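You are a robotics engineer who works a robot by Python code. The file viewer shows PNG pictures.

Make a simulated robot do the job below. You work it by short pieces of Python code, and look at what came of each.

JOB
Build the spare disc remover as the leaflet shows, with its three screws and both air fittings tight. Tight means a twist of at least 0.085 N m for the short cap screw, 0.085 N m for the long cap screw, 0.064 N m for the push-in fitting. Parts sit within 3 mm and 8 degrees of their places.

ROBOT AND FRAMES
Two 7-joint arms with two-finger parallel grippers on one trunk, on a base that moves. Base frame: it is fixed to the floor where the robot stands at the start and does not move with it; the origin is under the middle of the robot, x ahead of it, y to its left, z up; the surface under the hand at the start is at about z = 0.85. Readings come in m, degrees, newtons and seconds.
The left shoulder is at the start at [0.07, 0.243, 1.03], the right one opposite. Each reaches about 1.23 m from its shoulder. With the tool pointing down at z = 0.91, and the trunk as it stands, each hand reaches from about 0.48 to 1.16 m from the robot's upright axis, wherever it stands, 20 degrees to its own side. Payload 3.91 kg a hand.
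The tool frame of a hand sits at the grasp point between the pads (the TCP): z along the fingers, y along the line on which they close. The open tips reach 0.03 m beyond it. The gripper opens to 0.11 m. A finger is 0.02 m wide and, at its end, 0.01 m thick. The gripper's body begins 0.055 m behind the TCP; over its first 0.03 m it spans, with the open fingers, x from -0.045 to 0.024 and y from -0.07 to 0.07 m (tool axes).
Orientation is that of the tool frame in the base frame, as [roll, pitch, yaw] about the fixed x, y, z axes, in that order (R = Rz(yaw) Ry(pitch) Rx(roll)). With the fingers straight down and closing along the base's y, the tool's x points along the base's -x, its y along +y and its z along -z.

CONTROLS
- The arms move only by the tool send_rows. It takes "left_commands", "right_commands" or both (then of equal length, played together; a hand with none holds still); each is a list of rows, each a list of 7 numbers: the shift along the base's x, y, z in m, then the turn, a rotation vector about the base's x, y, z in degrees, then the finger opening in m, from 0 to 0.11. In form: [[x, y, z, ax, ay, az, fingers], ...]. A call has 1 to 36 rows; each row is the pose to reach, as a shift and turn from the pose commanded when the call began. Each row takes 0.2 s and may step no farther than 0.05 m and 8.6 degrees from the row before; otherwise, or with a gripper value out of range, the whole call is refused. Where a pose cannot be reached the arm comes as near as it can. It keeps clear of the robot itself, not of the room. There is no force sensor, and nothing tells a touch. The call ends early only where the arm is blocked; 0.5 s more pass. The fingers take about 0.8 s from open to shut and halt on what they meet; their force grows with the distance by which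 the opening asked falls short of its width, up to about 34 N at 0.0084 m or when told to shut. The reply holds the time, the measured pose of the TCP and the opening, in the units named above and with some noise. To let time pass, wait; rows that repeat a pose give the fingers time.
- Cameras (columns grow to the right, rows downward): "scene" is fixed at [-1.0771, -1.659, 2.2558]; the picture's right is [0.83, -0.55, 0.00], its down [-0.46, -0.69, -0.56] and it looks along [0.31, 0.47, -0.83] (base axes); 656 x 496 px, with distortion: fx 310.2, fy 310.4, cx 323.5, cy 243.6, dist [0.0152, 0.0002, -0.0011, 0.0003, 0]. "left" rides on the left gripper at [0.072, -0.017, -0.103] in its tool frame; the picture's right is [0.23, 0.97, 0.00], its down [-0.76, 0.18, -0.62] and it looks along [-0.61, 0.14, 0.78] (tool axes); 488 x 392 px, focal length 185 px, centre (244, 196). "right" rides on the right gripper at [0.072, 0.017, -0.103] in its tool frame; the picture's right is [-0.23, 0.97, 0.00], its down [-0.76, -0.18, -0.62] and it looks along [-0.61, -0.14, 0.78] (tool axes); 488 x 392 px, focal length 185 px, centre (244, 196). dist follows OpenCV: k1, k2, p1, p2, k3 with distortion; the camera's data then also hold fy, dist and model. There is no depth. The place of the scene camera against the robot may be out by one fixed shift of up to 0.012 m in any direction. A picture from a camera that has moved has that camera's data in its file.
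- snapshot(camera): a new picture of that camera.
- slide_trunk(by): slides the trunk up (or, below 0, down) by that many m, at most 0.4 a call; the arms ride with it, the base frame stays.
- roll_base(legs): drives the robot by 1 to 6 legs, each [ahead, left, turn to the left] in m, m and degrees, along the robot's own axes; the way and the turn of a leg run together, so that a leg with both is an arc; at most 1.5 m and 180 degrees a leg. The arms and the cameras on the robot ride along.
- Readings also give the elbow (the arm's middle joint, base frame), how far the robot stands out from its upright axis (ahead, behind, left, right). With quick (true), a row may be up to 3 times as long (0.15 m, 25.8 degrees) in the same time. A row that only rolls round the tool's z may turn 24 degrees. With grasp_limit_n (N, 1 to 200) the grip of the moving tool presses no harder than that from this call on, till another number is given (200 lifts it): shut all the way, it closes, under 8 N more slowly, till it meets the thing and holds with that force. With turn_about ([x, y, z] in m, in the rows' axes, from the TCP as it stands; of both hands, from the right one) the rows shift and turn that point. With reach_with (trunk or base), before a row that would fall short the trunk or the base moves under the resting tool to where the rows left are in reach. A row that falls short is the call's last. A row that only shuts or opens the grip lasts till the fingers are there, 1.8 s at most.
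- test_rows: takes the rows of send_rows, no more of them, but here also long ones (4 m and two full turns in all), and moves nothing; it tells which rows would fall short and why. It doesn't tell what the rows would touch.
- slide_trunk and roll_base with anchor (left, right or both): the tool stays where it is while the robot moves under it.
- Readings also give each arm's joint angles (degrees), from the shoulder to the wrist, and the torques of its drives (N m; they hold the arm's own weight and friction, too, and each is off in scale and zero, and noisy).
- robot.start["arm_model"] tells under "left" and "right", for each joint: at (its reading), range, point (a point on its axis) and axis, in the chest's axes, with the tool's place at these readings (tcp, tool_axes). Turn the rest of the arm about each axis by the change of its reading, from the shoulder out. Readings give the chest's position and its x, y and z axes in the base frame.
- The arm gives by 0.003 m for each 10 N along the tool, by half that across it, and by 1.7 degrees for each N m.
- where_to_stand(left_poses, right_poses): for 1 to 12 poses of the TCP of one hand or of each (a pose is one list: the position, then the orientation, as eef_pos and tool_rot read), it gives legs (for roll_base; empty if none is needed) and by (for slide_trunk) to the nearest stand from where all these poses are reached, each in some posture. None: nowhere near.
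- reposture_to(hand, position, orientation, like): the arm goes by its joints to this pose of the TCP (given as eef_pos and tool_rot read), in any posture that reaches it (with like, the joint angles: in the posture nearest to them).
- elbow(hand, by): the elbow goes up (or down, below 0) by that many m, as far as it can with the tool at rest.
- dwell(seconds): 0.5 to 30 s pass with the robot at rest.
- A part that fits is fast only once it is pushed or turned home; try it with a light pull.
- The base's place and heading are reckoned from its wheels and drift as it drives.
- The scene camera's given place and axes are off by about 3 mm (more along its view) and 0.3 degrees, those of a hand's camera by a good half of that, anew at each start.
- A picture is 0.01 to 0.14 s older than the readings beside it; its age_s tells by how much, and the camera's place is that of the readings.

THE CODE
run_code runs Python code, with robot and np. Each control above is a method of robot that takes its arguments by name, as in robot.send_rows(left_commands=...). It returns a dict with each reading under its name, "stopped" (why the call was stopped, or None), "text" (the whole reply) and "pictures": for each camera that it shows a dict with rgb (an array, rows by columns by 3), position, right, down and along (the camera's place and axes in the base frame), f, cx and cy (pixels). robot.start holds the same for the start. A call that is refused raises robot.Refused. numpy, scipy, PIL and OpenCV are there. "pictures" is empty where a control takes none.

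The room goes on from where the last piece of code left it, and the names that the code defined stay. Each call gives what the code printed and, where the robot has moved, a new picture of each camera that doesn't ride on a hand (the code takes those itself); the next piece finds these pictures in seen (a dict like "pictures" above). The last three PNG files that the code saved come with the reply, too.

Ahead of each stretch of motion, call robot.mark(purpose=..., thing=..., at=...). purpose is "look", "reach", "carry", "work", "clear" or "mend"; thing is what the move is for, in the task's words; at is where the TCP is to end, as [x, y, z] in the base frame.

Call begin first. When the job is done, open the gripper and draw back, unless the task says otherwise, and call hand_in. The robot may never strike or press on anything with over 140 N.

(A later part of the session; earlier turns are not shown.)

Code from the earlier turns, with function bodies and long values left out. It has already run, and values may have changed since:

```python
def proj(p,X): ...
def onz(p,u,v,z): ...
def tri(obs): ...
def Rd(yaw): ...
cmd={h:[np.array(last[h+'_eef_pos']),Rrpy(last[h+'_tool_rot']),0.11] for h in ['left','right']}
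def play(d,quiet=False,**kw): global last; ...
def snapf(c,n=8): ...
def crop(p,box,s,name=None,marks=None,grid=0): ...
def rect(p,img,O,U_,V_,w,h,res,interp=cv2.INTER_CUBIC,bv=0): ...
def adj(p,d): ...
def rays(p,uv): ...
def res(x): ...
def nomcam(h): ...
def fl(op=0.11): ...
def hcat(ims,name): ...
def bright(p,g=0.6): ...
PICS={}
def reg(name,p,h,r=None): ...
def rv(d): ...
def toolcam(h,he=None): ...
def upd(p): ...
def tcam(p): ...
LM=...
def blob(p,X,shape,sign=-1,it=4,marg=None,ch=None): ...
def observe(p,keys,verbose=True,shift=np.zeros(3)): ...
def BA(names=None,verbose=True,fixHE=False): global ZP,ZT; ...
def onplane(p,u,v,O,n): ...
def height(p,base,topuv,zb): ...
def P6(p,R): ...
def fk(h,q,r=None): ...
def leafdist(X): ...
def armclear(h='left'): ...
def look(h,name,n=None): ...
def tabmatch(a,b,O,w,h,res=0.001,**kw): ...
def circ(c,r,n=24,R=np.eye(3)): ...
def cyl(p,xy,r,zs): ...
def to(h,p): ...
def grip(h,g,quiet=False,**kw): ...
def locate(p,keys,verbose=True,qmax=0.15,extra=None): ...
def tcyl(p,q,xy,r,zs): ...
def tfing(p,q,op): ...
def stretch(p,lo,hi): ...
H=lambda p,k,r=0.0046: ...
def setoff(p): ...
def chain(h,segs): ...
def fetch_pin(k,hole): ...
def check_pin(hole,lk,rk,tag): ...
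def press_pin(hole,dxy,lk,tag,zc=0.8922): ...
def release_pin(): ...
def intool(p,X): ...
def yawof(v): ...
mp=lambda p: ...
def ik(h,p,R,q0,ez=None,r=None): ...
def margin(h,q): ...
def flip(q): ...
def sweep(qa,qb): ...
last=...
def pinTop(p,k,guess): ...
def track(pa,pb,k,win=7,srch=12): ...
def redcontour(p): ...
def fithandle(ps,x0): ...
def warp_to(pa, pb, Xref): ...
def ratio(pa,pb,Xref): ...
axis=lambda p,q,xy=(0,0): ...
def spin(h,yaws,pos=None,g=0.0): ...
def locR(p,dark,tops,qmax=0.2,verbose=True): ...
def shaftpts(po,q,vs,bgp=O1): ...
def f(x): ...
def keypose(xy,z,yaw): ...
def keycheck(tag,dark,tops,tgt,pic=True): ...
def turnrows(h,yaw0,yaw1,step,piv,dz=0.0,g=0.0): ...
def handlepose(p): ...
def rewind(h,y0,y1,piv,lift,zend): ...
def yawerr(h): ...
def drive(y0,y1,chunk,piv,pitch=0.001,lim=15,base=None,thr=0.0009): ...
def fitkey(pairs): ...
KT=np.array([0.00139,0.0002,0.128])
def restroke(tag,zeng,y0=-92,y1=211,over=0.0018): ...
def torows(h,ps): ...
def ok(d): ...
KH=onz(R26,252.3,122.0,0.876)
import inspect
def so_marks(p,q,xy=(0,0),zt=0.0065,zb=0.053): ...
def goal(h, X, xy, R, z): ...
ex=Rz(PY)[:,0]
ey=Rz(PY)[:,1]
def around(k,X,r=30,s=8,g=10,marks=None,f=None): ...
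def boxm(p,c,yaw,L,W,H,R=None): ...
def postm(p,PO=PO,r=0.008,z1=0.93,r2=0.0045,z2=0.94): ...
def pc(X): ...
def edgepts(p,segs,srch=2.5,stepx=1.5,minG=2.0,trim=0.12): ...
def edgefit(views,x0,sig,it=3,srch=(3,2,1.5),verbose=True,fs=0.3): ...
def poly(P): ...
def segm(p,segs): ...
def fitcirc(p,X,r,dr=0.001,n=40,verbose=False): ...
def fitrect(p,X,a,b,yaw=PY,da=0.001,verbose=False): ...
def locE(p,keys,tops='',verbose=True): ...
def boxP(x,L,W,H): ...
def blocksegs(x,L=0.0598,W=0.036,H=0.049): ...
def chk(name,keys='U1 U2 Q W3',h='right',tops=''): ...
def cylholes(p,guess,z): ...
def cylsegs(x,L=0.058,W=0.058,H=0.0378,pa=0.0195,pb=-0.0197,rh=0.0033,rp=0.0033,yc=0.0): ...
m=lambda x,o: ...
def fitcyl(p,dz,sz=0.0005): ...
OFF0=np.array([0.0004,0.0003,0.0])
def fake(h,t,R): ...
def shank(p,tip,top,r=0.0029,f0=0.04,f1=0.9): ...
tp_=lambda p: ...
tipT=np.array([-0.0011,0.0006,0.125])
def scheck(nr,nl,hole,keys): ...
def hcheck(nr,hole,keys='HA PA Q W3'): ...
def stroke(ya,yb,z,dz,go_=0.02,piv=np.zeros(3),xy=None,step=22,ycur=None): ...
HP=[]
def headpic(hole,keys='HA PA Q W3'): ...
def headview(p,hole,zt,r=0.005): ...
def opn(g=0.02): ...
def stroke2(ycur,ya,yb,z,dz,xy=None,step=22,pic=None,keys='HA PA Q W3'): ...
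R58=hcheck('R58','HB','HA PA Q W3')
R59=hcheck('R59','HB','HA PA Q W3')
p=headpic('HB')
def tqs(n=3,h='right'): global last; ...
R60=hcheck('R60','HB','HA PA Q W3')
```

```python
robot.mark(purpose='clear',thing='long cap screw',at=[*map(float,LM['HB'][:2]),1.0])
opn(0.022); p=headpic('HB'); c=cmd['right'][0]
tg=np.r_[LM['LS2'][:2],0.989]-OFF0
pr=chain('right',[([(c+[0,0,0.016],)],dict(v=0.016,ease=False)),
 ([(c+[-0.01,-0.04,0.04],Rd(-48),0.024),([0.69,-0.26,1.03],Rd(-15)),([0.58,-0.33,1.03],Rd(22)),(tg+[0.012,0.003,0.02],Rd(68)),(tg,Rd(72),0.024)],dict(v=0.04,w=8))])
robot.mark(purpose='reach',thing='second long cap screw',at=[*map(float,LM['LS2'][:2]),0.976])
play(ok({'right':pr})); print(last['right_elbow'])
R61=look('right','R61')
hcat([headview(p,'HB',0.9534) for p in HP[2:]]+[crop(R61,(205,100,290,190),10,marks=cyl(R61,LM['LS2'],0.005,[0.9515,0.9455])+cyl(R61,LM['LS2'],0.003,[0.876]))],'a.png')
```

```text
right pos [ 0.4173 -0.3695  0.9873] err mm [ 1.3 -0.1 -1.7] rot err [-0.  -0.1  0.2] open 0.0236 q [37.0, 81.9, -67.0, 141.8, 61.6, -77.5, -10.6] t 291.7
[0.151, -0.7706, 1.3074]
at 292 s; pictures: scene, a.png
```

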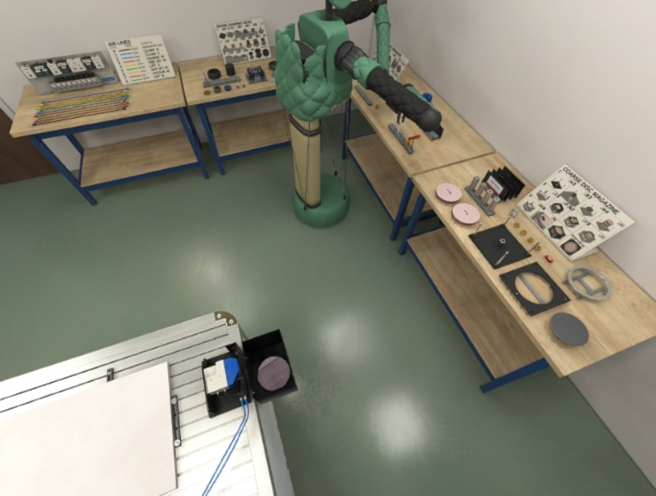

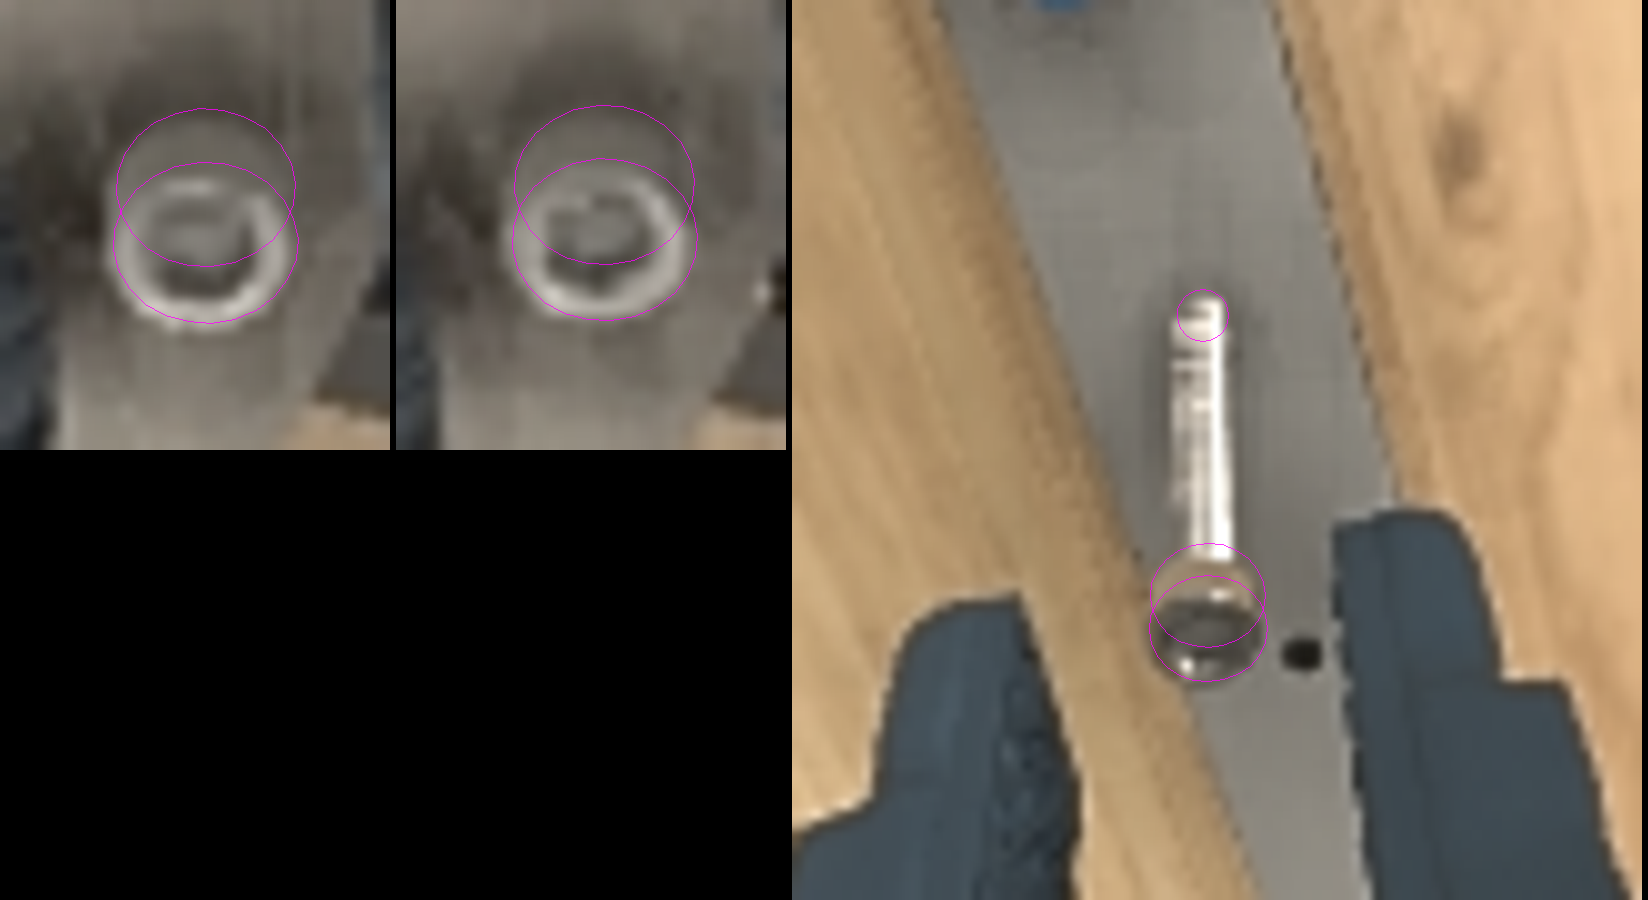

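```python
X=onz(R61,245.9,163.2,0.9515); it=intool(R61,X); print(np.round(it*1000,1))
R_=Rd(72); c=cmd['right'][0]+R_@(it-np.array([-0.0014,-0.0001,0.0243]))
play({'right':[(c+[0,0,0.008],R_,0.02),(c+[0,0,0.002],R_,0.018),(c,R_,0.014),(c,R_,0.0)]})
R62=look('right','R62')
hcat([crop(R62,(215,110,275,195),11,marks=tcyl(R62,R62,(-0.0014,-0.0001),0.005,[0.0243,0.0303])+tcyl(R62,R62,(-0.0014,-0.0001),0.003,[0.0998]))],'b.png')
assert 0.0078<last['right_opening']<0.0098
g0=np.r_[LM['HA'][:2],1.0765]-np.array([0.0006,0.0002,0]); YA=228
pr=chain('right',[([(c+[0,0,0.032],)],dict(v=0.012,ease=False)),
 ([(c+[0.025,0.004,0.075],Rd(88)),([0.58,-0.33,1.095],Rd(148)),([0.69,-0.225,1.098],Rd(205)),(g0+[0,-0.008,0.014],Rd(YA))],dict(v=0.034,w=8,ease=False)),([(g0,)],dict(v=0.008,ease=False))])
robot.mark(purpose='carry',thing='second long cap screw',at=[*map(float,LM['HA'][:2]),0.982])
play(ok({'right':pr}))
def scheck(nr,nl,hole,keys,lk='PA PB Q W2 W1'):
    p=look('right',nr); o=look('left',nl); locE(p,keys); locate(o,lk.split(),qmax=0.3,verbose=True)
    tp=p['t']+p['R']@tipT; print('tip',pc(tp),'hole',pc(LM[hole]),'off',np.round((p['t']-cmd['right'][0])*1000,1),last['right_joint torques'])
    hd=p['t']+p['R']@[-0.0012,-0.0001,0.0303]
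    ims=[]
    for q in (p,o):
        u,v=np.round(proj(q,LM[hole])).astype(int); print((u-15,v-12)); ims.append(crop(q,(u-15,v-12,u+15,v+22),24,marks=segm(q,shank(q,tp,hd,0.0029,0.02,1))+[proj(q,tp),proj(q,circ(LM[hole],0.0032))]))
    hcat(ims,'a.png'); return p,o,tp
R63,O18,tp=scheck('R63','O18','HA','PA PB W1 W3')
```

```text
[-0.8  0.4 35.6]
right pos [ 0.4156 -0.3707  0.9783] err mm [ 0.2 -0.9  0.6] rot err [0.3 0.1 0.1] open 0.0087 q [36.2, 81.7, -67.5, 141.1, 60.8, -76.5, -10.7] t 293.0
right pos [ 0.7022 -0.1238  1.0763] err mm [ 0.1  1.  -0.2] rot err [ 0.2 -0.1  0. ] open 0.0087 q [64.9, 40.5, -71.9, 112.4, 72.4, -97.8, -160.4] t 298.6
R63 d [ 1.69  1.09 -0.31 -0.03  0.05  0.06] t [ 703.9 -123.2 1076.1] {'PA': 0.17, 'PB': 0.33, 'W1': 0.3, 'W3': 0.1}
 skip PA 0.52
O18 d [-0.21 -0.35 -1.77  0.06  0.08 -0.1 ] t [ 530.1 -125.4 1019.2] {'PB': 0.18, 'Q': 0.23, 'W2': 0.08, 'W1': 0.05}
tip [714.4 -17.4 951.1] hole [713.5 -18.1 947.4] off [ 1.8  1.6 -0.4] [44.07, 6.54, 15.34, 7.16, 0.62, 0.19, 0.36]
(np.int64(230), np.int64(116))
(np.int64(204), np.int64(154))
at 299 s; pictures: scene, b.png, a.png
```

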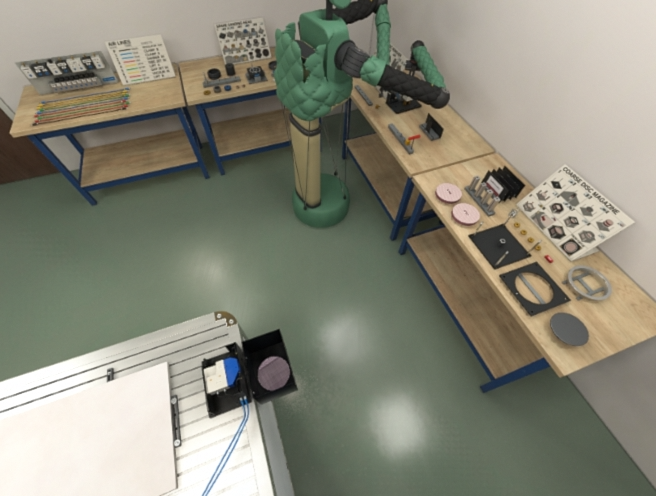

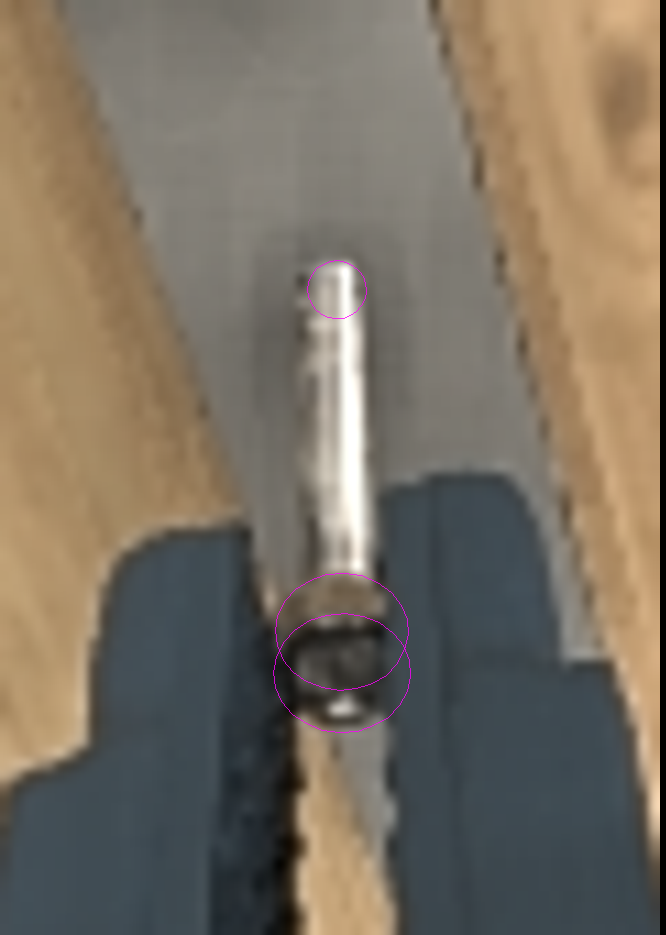

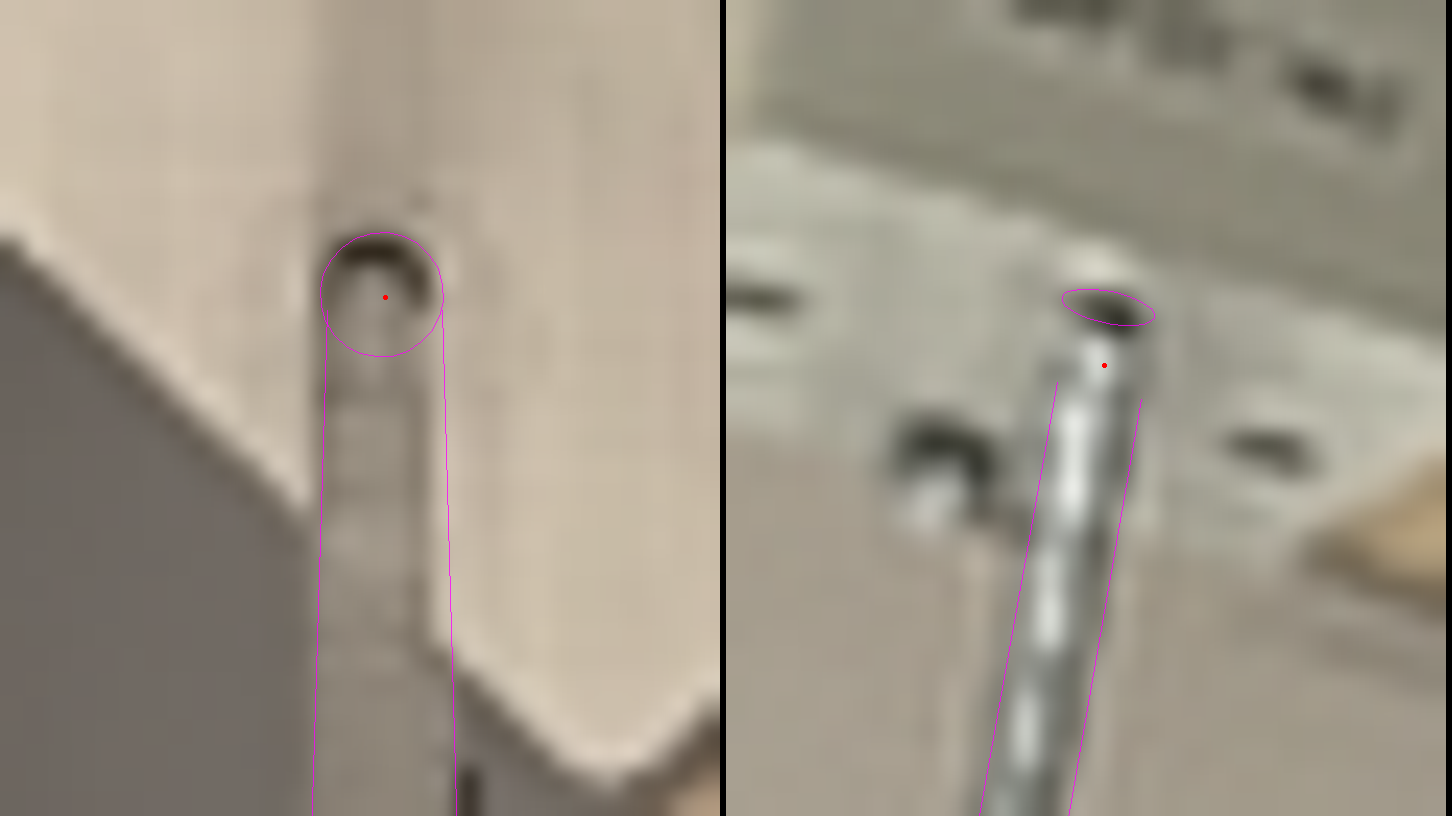

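```python
X,e=tri([(R63,244.8,128.9),(O18,219.0,167.9)]); print(pc(X),e,np.round(intool(R63,X)*1000,1),'hole',pc(LM['HA']))
tipT=intool(R63,X); s=LM['HA']-X; s[2]=0; print(s)
assert np.linalg.norm(s)<0.002
c=cmd['right'][0]+s; R_=Rd(YA); h=X[2]-LM['HA'][2]
play({'right':[(c+[0,0,-z],R_,0) for z in (0.001,h-0.0005,h+0.0015,h+0.0032)]})
R64,O19,tp=scheck('R64','O19','HA','PA PB W1 W3')
```

```text
[712.8 -18.1 950.4] [array([0.3, 0.1]), array([0.2, 0. ])] [ -2.6  -0.3 125.7] hole [713.5 -18.1 947.4]
[ 6.74674219e-04 -5.11168259e-05  0.00000000e+00]
right pos [ 0.7022 -0.126   1.0719] err mm [-0.6 -1.2  1.6] rot err [ 0.2 -0.1  0. ] open 0.0087 q [64.6, 40.6, -72.1, 112.3, 72.0, -97.4, -160.6] t 299.9
R64 d [ 1.54  1.35 -0.57  0.08  0.1   0.04] t [ 704.1 -124.7 1071. ] {'PA': 0.05, 'PB': 0.38, 'W1': 0.51, 'W3': 0.12}
 skip PA 0.4
O19 d [ 0.04  0.36 -1.99  0.07  0.09 -0.07] t [ 530.2 -125.9 1019.2] {'PB': 0.2, 'Q': 0.27, 'W2': 0.15, 'W1': 0.07}
tip [713.  -19.4 945.3] hole [713.5 -18.1 947.4] off [1.3 0.1 0.7] [44.54, 4.74, 14.77, 5.64, 0.38, 0.0, 0.59]
(np.int64(230), np.int64(117))
(np.int64(205), np.int64(154))
at 300 s; pictures: scene, a.png
```

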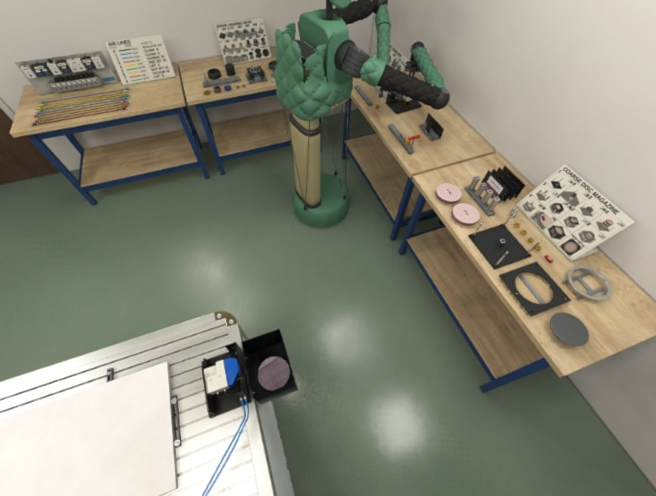

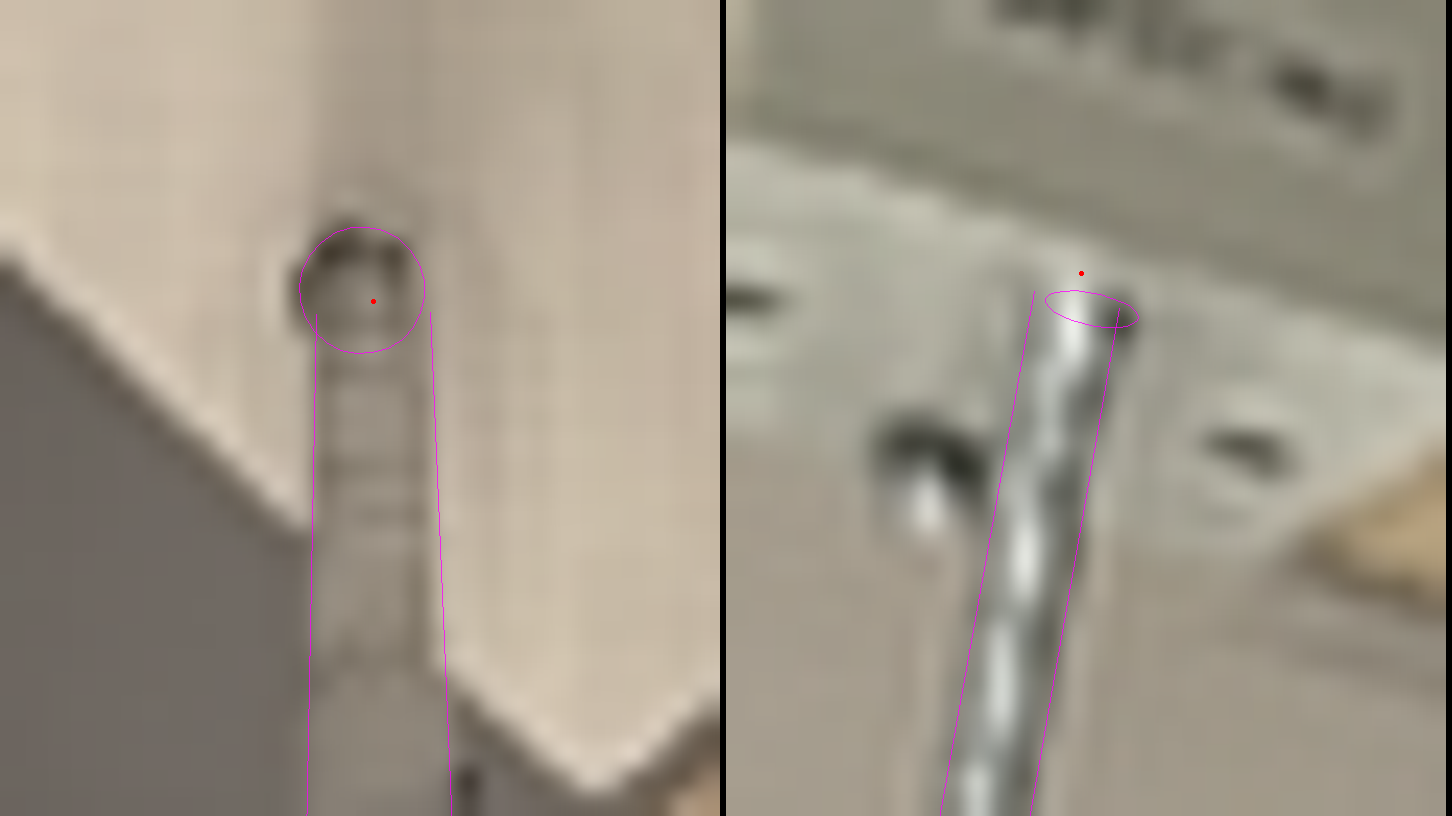

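```python
c=cmd['right'][0]+ey*0.0007+ex*0.0002
play({'right':[(c,R_,0),(c+[0,0,-0.002],R_,0),(c+[0,0,-0.004],R_,0)]})
R65=hcheck('R65','HA','PA PB W1 W3'); print('tip',pc(R65['t']+R65['R']@tipT))
```

```text
right pos [ 0.703  -0.1256  1.0654] err mm [-0.1 -1.4 -0.9] rot err [ 0.2 -0.1  0. ] open 0.0087 q [64.4, 40.5, -72.3, 112.0, 71.7, -97.2, -160.8] t 300.7
head bottom [ 714.4  -18.6 1034.6] hole [713.5 -18.1 947.4] off [ 1.3 -0.3 -1.4] rot [ 0.16 -0.01 -0.07] [45.06, 5.88, 15.46, 7.11, 0.27, 0.13, 0.51] 0.0087
tip [713.4 -19.3 939.1]
at 301 s; pictures: scene
```

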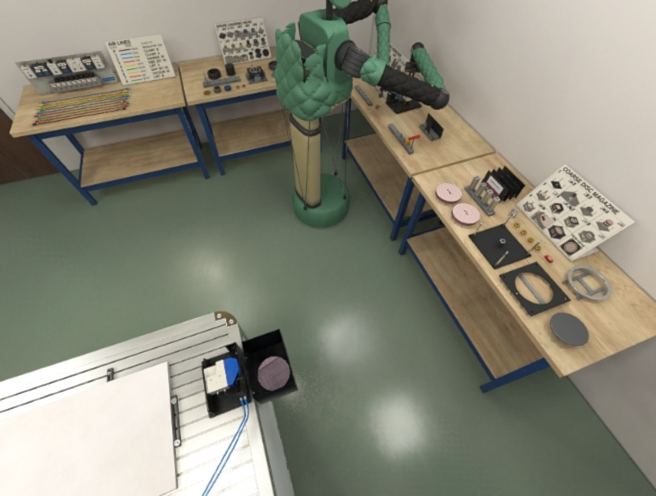

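```python
print(LM['HB'],cmd['right'][0])
xyA=LM['HA'][:2]-np.array([0.0009,-0.0001]); c=cmd['right'][0]; s=np.r_[xyA-c[:2],0]; print(s)
play({'right':[(c+s*f+[0,0,-z],R_,0) for f,z in ((.2,.005),(.5,.012),(.8,.019),(1,.023),(1,.0265),(1,.0295))]})
dz=last['right_eef_pos'][2]-cmd['right'][0][2]; print(last['right_joint torques'][0]); assert dz<0.0022
c=cmd['right'][0]
play({'right':[(np.r_[xyA,z],R_,0) for z in (1.031,1.02,1.008,0.997,0.989,0.9845,0.982,0.9803)]})
R66=hcheck('R66','HA','PA PB W1 W3')
```

```text
[ 0.73832931 -0.12988796  0.94737739] [ 0.70309954 -0.12417109  1.06630293]
[-0.0012771  -0.00031111  0.        ]
right pos [ 0.7026 -0.1251  1.0366] err mm [ 0.8 -0.6 -0.2] rot err [ 0.2 -0.1  0. ] open 0.0087 q [62.7, 40.4, -73.3, 111.2, 69.7, -95.3, -161.3] t 302.2
43.16
right pos [ 0.7008 -0.125   0.9824] err mm [-1.  -0.5  2.1] rot err [ 0.2 -0.2 -0. ] open 0.0089 q [59.8, 40.1, -75.2, 109.1, 66.1, -91.8, -162.5] t 304.0
head bottom [712.9 -18.4 951.5] hole [713.5 -18.1 947.4] off [1.2 0.4 1.5] rot [ 0.15  0.02 -0.07] [38.31, 5.37, 10.82, 8.44, 0.78, -0.03, 0.44] 0.0089
at 304 s; pictures: scene
```

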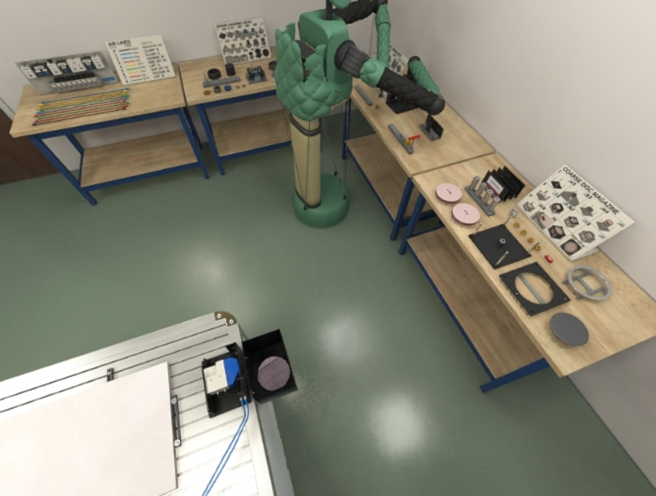

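```python
print(last['right_elbow'])
robot.mark(purpose='work',thing='second long cap screw',at=[*map(float,LM['HA'][:2]),0.98])
play({'right':turnrows('right',228,30,22,np.zeros(3),-0.0003)}); print(last['right_elbow'])
if last['right_elbow'][2]>1.12:
    play({'right':turnrows('right',30,-66,22,np.zeros(3),-0.0002)}); print(last['right_elbow'])
```

```text
[0.4512, -0.561, 1.1757]
right pos [ 0.702  -0.1254  0.9828] err mm [ 0.2 -0.9  2.8] rot err [-0.2  0.5 -0.1] open 0.0088 q [39.0, 30.4, -47.2, 108.8, 50.8, -110.3, 24.4] t 306.3
[0.3899, -0.4932, 1.0286]
at 306 s; pictures: scene
```

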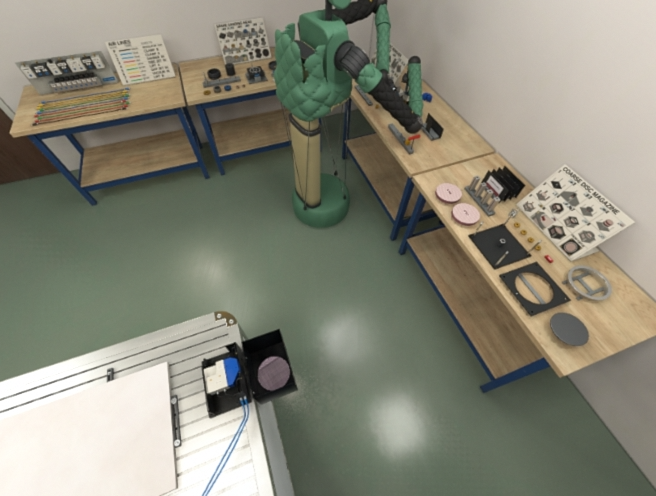

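```python
c=cmd['right'][0]
play({'right':[(c+[0,0,0.001],Rd(30),0.0),(c+[0,0,0.001],Rd(30),0.02)]},quiet=True)
last=robot.elbow(hand='right',by=0.17); print(last['stopped'],last['right_elbow'],last['right_joint angles'],last['right_eef_pos'],last['right_tool_rot'],cmd['right'][0], last['right_opening'])
p=headpic('HA','PA PB W1 W2 Q'); print(np.round((p['t']-cmd['right'][0])*1000,1))
Sc=snapf('scene',16)
hcat([headview(p,'HA',0.9534),crop(bright(p,0.8),(130,40,360,230),3),crop(Sc,(380,100,450,170),8)],'a.png')
```

```text
None [0.4664, -0.5669, 1.2043] [64.5, 40.6, -81.3, 109.0, 68.6, -88.7, 37.3] [0.7005, -0.1253, 0.9811] [-179.8, -0.1, -150.0] [ 0.70182244 -0.12448219  0.981     ] 0.0198
[ 0.2  0.5 -0.6]
at 309 s; pictures: scene, a.png
```

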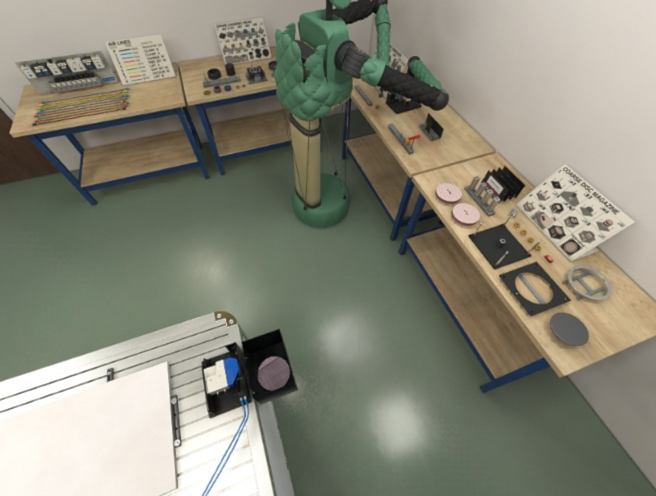

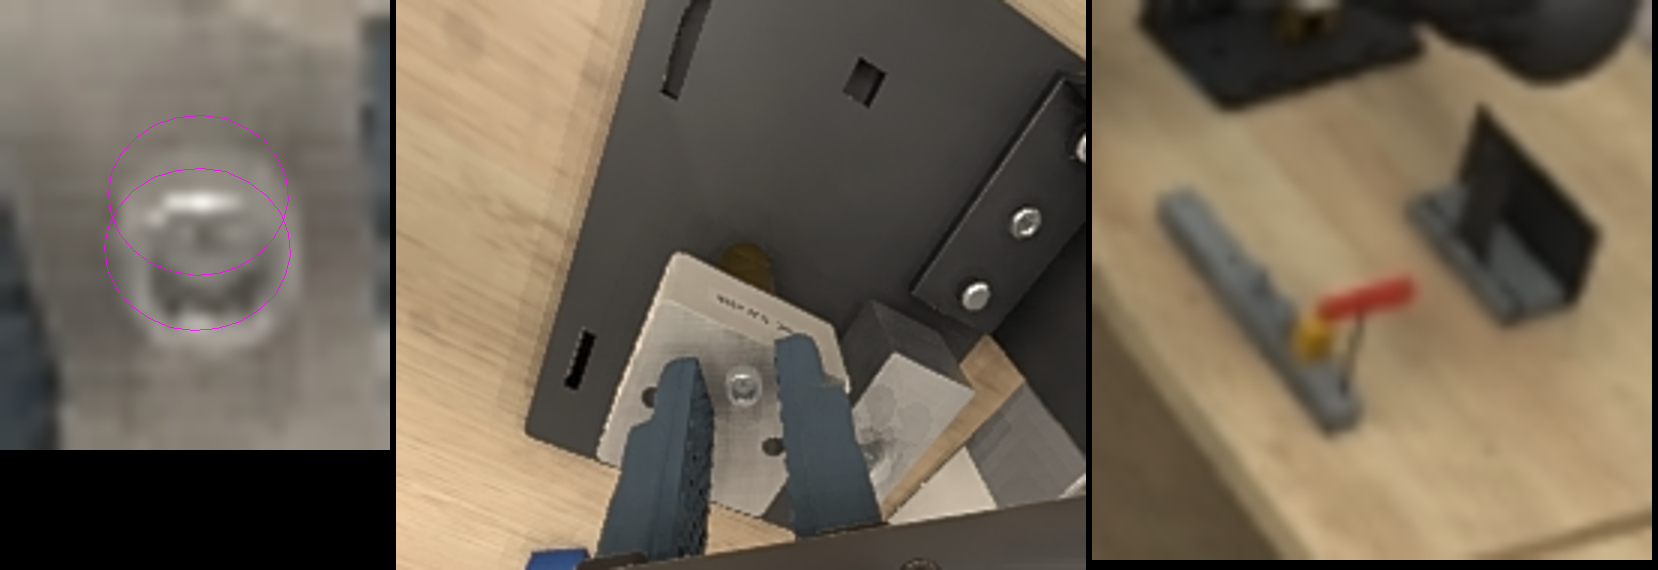

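```python
c,Rc,g=cmd['right']; p1=np.r_[xyA,0.9802]; n=9
play({'right':[(c+(p1-c)*min(1,i/4),Rd(30+198*i/n),g) for i in range(1,n+1)]+[(p1,Rd(228),0.0)]}); e=last['right_elbow'][2]; print(e)
assert e>1.28
play({'right':turnrows('right',228,-72,21.5,np.zeros(3),-0.001)}); print(last['right_elbow'])
R67=hcheck('R67','HA','PA Q W3 W1')
opn(); p=headpic('HA','PA Q W3 W1')
hcat([headview(p,'HA',0.9534),crop(bright(p,0.8),(100,20,400,230),3)],'a.png')
```

```text
right pos [ 0.7008 -0.1247  0.9799] err mm [-1.  -0.2 -0.3] rot err [-0.1  0.3  0.2] open 0.009 q [78.8, 40.7, -98.9, 109.0, 76.1, -77.7, -157.6] t 311.7
1.2893
right pos [ 0.7004 -0.1248  0.9797] err mm [-1.4 -0.3  0.5] rot err [ 0.2  0.2 -0.2] open 0.0089 q [55.3, 38.9, -69.5, 108.9, 63.8, -95.6, 136.1] t 315.1
[0.4419, -0.5555, 1.1427]
head bottom [712.8 -17.8 949.9] hole [713.5 -18.1 947.4] off [0.3 1.6 1. ] rot [-0.14  0.37 -0.18] [41.81, 8.42, 12.85, 7.7, 0.24, -0.31, 0.6] 0.0089
at 316 s; pictures: scene, a.png
```

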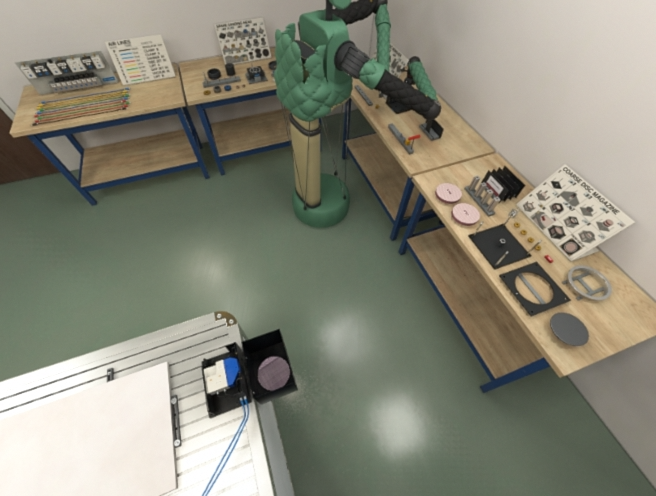

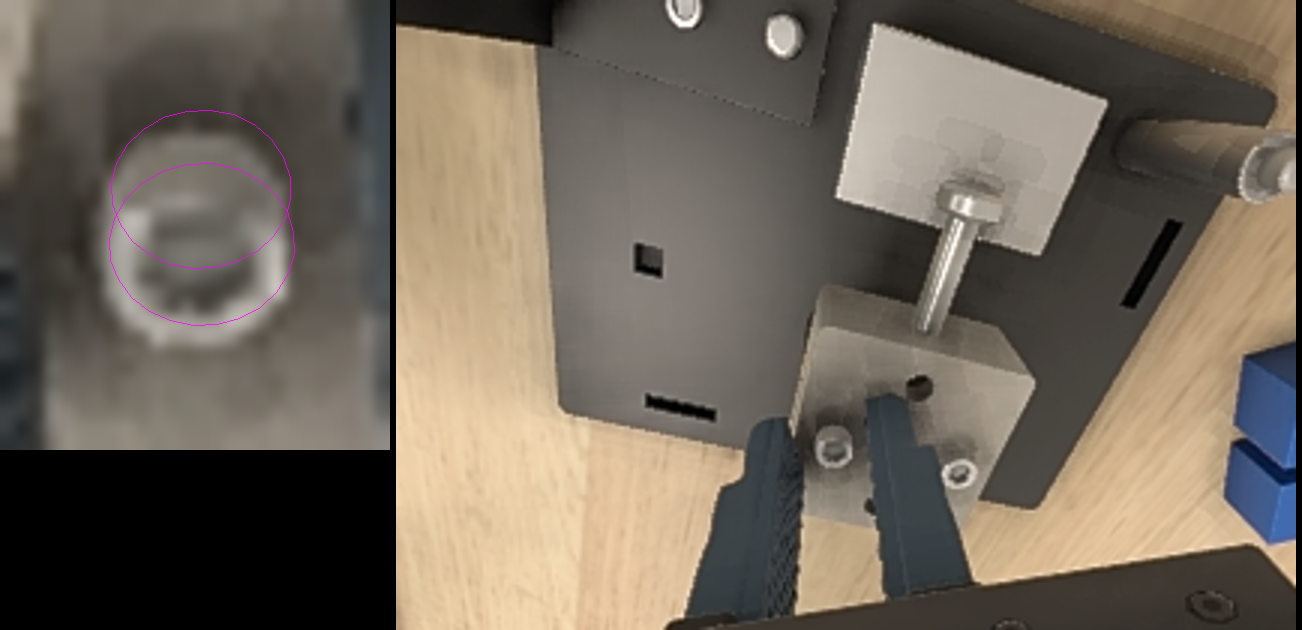

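```python
yc=-72; n0=len(HP)
for i,z in enumerate((0.9797,0.9795,0.9792)):
    yc=stroke2(yc,228,-80,z,-0.0009,xy=xyA+[0.0002,-0.0002])
    assert last['right_elbow'][2]>1.1
    opn(); headpic('HA','PA Q W3 W2')
hcat([headview(p,'HA',0.9534) for p in HP[n0-1:]],'a.png')
```

```text
regrip: elbow z 1.294 q7 -158 open 0.0090 | end: elbow z 1.138 q7 144 open 0.0086 yawerr -0.30 tq7 0.17 tq1 39.4 dz 1.0 t 322
regrip: elbow z 1.292 q7 -158 open 0.0088 | end: elbow z 1.140 q7 144 open 0.0085 yawerr -0.20 tq7 0.32 tq1 40.3 dz 1.0 t 330
regrip: elbow z 1.297 q7 -158 open 0.0088 | end: elbow z 1.141 q7 144 open 0.0081 yawerr -0.10 tq7 0.40 tq1 36.5 dz 2.0 t 338
at 338 s; pictures: scene, a.png
```

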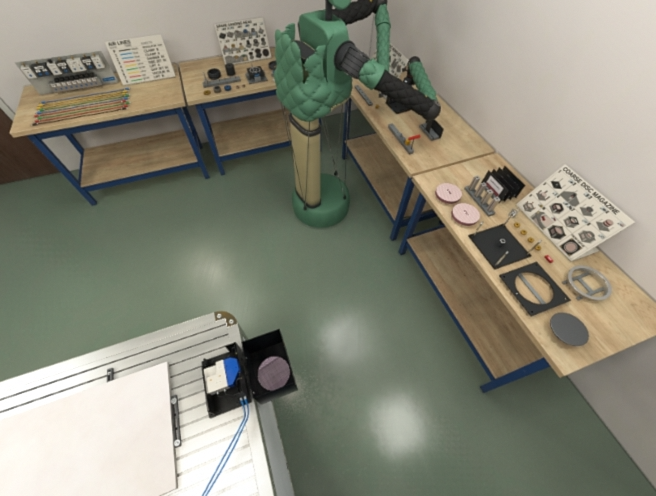

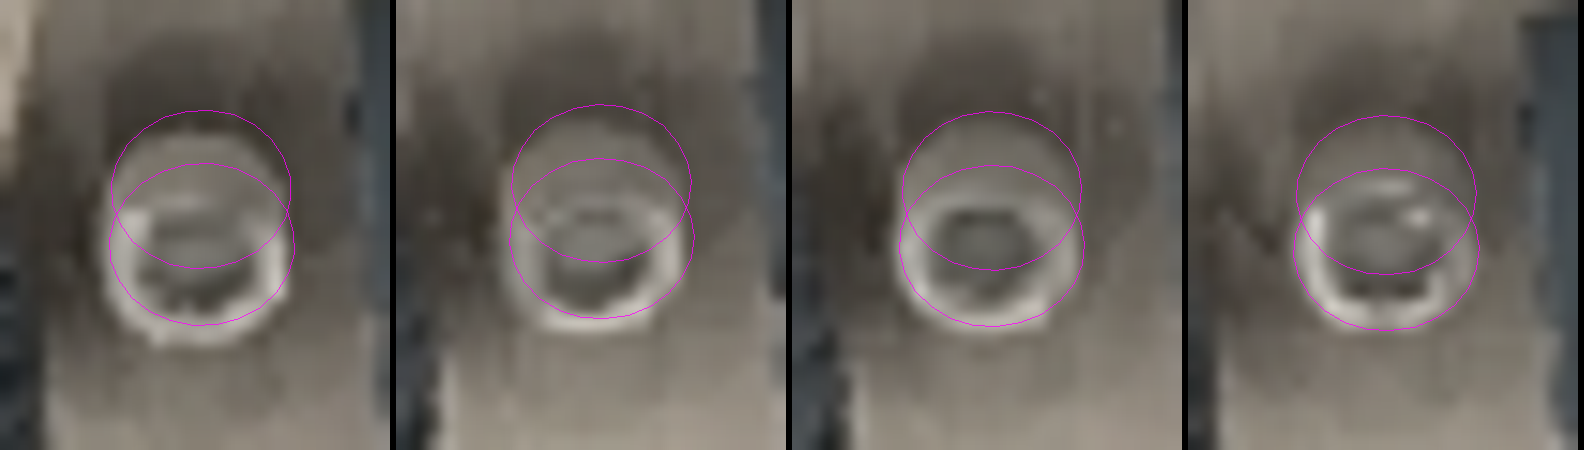

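```python
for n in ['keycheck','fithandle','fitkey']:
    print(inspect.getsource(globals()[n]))
for k,v in list(globals().items()):
    if isinstance(v,(np.ndarray,float,int,tuple)) and not k.startswith('_') and np.size(v)<=6 and any(s in k.lower() for s in ['k','tip','piv','hand']): print(k,v)
for k in ['R19','R20','R21','R22','R23','Rk1','Rk2','Rk24','R24','R25','R26','R27','R28']:
    p=PICS[k]; print(k,np.round(p['t'],4),np.round(np.degrees(np.arctan2(-p['R'][1,0],-p['R'][0,0])),1))
```

```text
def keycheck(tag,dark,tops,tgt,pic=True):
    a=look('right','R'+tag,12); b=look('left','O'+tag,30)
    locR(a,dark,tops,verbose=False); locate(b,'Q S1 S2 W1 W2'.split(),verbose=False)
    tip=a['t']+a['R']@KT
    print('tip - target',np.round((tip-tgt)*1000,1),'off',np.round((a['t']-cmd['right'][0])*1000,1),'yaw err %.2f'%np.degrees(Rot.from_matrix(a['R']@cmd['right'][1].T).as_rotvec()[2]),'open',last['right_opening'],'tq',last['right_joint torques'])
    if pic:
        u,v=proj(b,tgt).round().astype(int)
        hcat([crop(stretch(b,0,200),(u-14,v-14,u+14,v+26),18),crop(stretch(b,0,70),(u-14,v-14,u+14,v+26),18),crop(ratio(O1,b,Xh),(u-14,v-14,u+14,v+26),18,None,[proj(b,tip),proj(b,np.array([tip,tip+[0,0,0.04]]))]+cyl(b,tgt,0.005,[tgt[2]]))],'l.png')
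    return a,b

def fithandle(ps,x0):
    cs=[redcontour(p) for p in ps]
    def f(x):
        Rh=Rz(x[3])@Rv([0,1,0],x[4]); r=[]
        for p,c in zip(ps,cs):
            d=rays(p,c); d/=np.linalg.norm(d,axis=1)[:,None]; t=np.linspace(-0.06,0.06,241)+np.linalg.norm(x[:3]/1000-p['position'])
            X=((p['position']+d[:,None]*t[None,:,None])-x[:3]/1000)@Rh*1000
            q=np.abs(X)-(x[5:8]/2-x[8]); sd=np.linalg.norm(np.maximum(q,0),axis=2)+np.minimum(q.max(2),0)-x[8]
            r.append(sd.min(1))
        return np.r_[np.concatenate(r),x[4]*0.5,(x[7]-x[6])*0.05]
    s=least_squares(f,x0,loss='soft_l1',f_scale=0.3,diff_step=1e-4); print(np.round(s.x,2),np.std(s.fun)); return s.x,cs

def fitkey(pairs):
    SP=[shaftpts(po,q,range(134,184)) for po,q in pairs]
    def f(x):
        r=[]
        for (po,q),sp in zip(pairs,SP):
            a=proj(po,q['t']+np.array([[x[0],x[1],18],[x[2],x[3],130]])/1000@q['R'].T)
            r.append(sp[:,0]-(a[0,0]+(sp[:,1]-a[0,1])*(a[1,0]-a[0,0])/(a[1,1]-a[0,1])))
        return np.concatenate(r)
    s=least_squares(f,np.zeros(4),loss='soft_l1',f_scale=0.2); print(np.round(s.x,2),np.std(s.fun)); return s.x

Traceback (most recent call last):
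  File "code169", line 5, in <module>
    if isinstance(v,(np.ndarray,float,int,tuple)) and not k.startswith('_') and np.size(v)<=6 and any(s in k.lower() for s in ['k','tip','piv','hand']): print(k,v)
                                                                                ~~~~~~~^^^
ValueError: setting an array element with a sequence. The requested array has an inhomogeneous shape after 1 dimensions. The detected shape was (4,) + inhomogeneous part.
at 338 s; pictures: none, as the robot has not moved
```

```python
print('KT',KT, 'KH',globals().get('KH'))
for k in ['R18','R19','R20','R21','R22','Rk1','Rk2','Rk3','Rk4','Rk5','Rk6','Rk7','Rk8','R24','Rk9','Rk10','Rk11','Rk23','Rk24','R26','R27','R28']:
    p=PICS[k]; print(k,np.round(p['t'],4),np.round(np.degrees(np.arctan2(-p['R'][1,0],-p['R'][0,0])),1))
hcat([crop(PICS[k],(150,40,340,240),3) for k in ['R19','R26','R27']],'a.png')
hcat([crop(bright(PICS[k]),(150,40,340,240),3) for k in ['Rk1','Rk2','Rk24']],'b.png')
```

```text
KT [0.00139 0.0002  0.128  ] KH [ 0.37070463 -0.55539867  0.876     ]
R18 [ 0.6536 -0.0342  0.9048] 81.6
R19 [ 0.371  -0.5551  1.0264] 165.5
R20 [ 0.3699 -0.556   0.9839] 166.4
R21 [ 0.6554 -0.0339  1.0242] 166.5
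R22 [ 0.6607 -0.0484  1.0294] 166.5
Rk1 [ 0.6524 -0.0337  1.0142] -123.2
Rk2 [ 0.6529 -0.0355  1.0104] -123.2
Rk3 [ 0.6536 -0.0341  1.0105] 165.2
Rk4 [ 0.6543 -0.0343  1.0083] 45.2
Rk5 [ 0.6535 -0.0356  1.0079] -84.9
Rk6 [ 0.6532 -0.0356  1.0104] -142.0
Rk7 [ 0.6533 -0.0355  1.0072] -142.1
Rk8 [ 0.6538 -0.0367  1.0058] -92.0
R24 [ 0.6601 -0.0525  1.0292] 81.0
Rk9 [ 0.6528 -0.0365  1.0083] -149.1
Rk10 [ 0.6528 -0.036   1.006 ] -149.1
Rk11 [ 0.6529 -0.0371  1.0055] -92.0
Rk23 [ 0.6508 -0.0362  1.0041] -149.1
Rk24 [ 0.6523 -0.0375  1.0039] -91.5
R26 [ 0.3732 -0.5466  1.0136] 166.1
R27 [ 0.3693 -0.5564  1.0094] 166.1
R28 [ 0.3671 -0.5541  1.0029] 166.7
at 338 s; pictures: a.png, b.png
```

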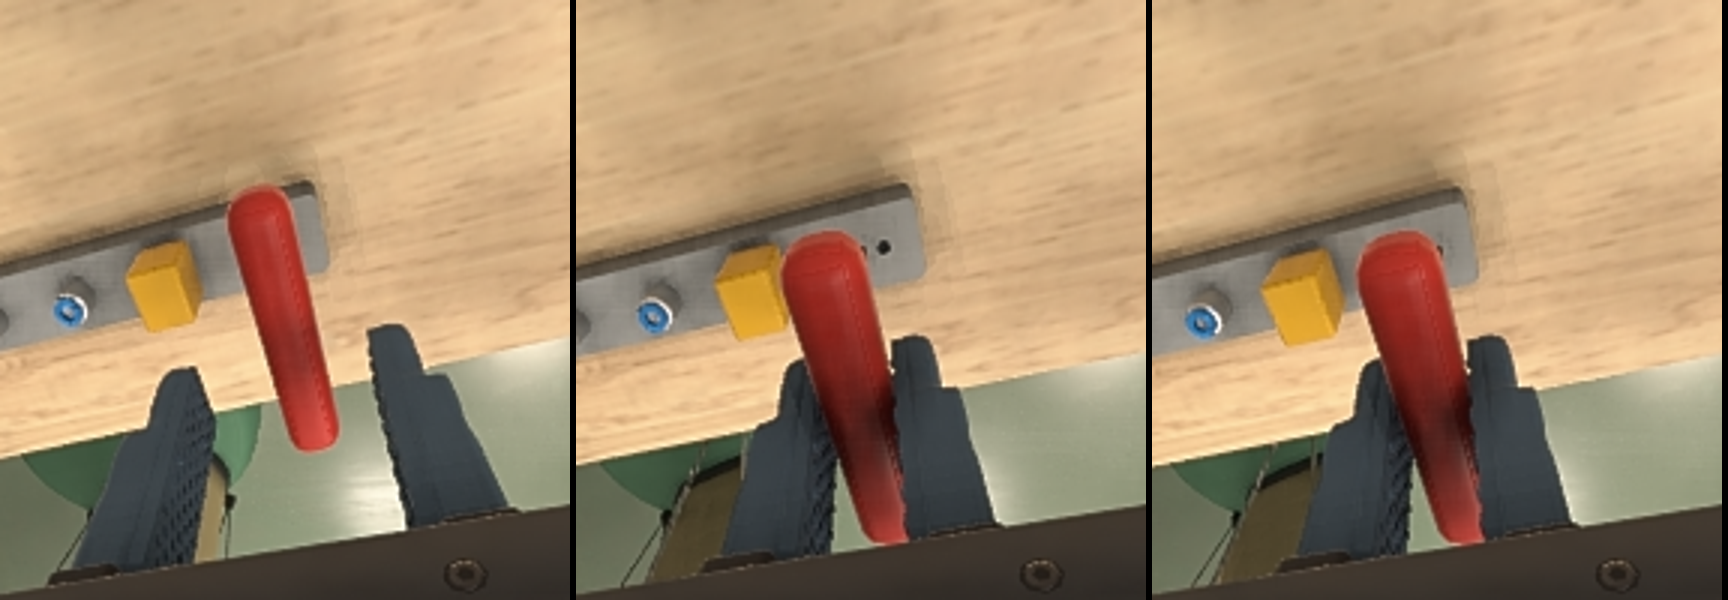

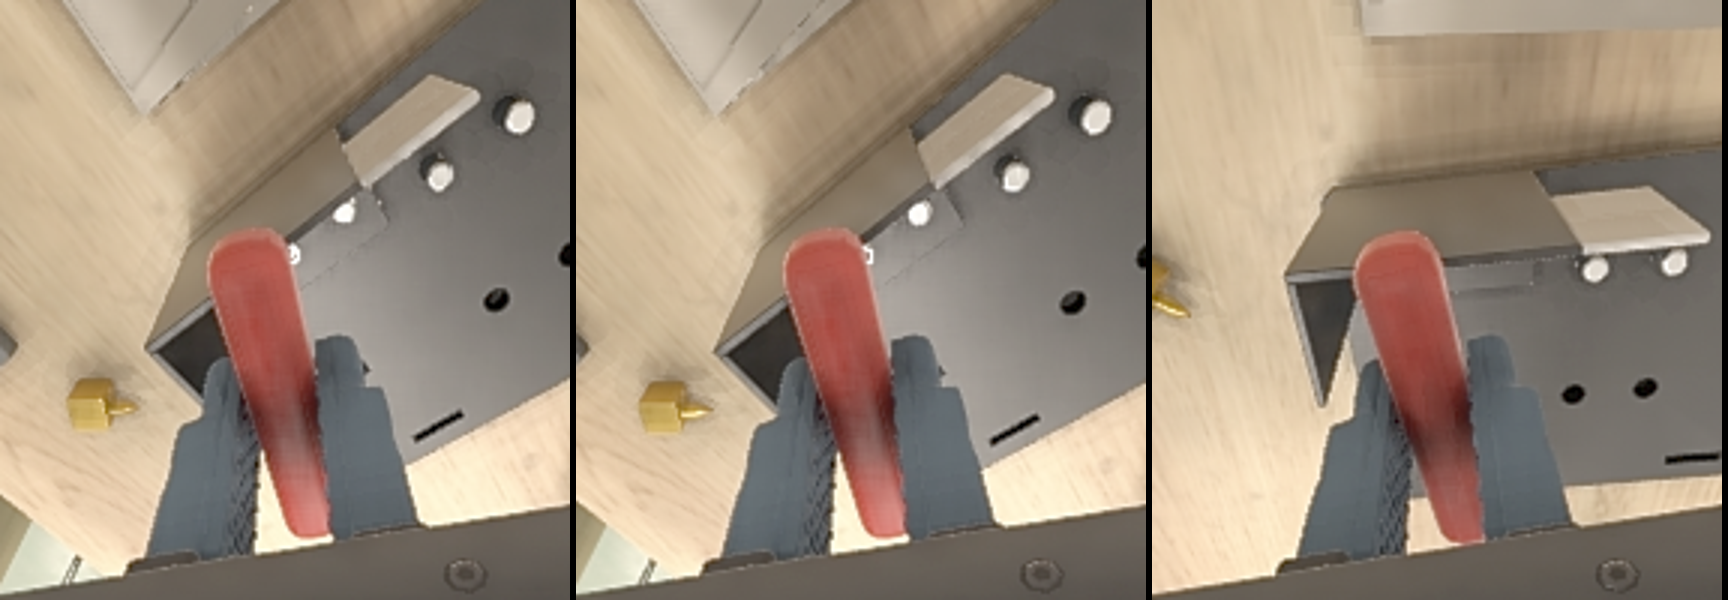

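```python
c=cmd['right'][0]; YK=-13.5; RK=Rd(YK)
tg=np.r_[KH[:2],1.018]-OFF0
pr=chain('right',[([(c+[0,0,0.016],)],dict(v=0.016,ease=False)),
 ([(c+[-0.005,-0.04,0.045],Rd(-72),0.026),([0.66,-0.29,1.045],Rd(-52)),([0.46,-0.49,1.05],Rd(-24),0.036),(tg+[0.008,0.006,0.014],RK),(tg,RK,0.036)],dict(v=0.042,w=8))])
robot.mark(purpose='reach',thing='T-handle hex key',at=[*map(float,KH[:2]),0.984])
play(ok({'right':pr})); print(last['right_elbow'])
R68=look('right','R68')
xh,cs=fithandle([R68],np.array([*KH[:2]*1000,968,YK,0,85,17,17,6.]))
hcat([crop(R68,(150,40,340,240),4,marks=[proj(R68,np.r_[KH[:2],0.968]),proj(R68,LM['F2']),proj(R68,LM['F1'])])],'a.png')
```

```text
right pos [ 0.3706 -0.555   1.0176] err mm [ 0.3  0.7 -0.4] rot err [ 0.2 -0.   0.3] open 0.0352 q [45.6, 105.4, -79.3, 136.0, 72.6, -59.6, 49.9] t 342.3
[-0.0038, -0.7728, 1.4755]
[ 3.17970e+02 -5.30460e+02  1.08693e+03 -1.30700e+01  2.00000e-02
  1.88300e+01  3.77000e+00  4.00000e+00  1.49000e+00] 0.026181778902365838
at 342 s; pictures: scene, a.png
```

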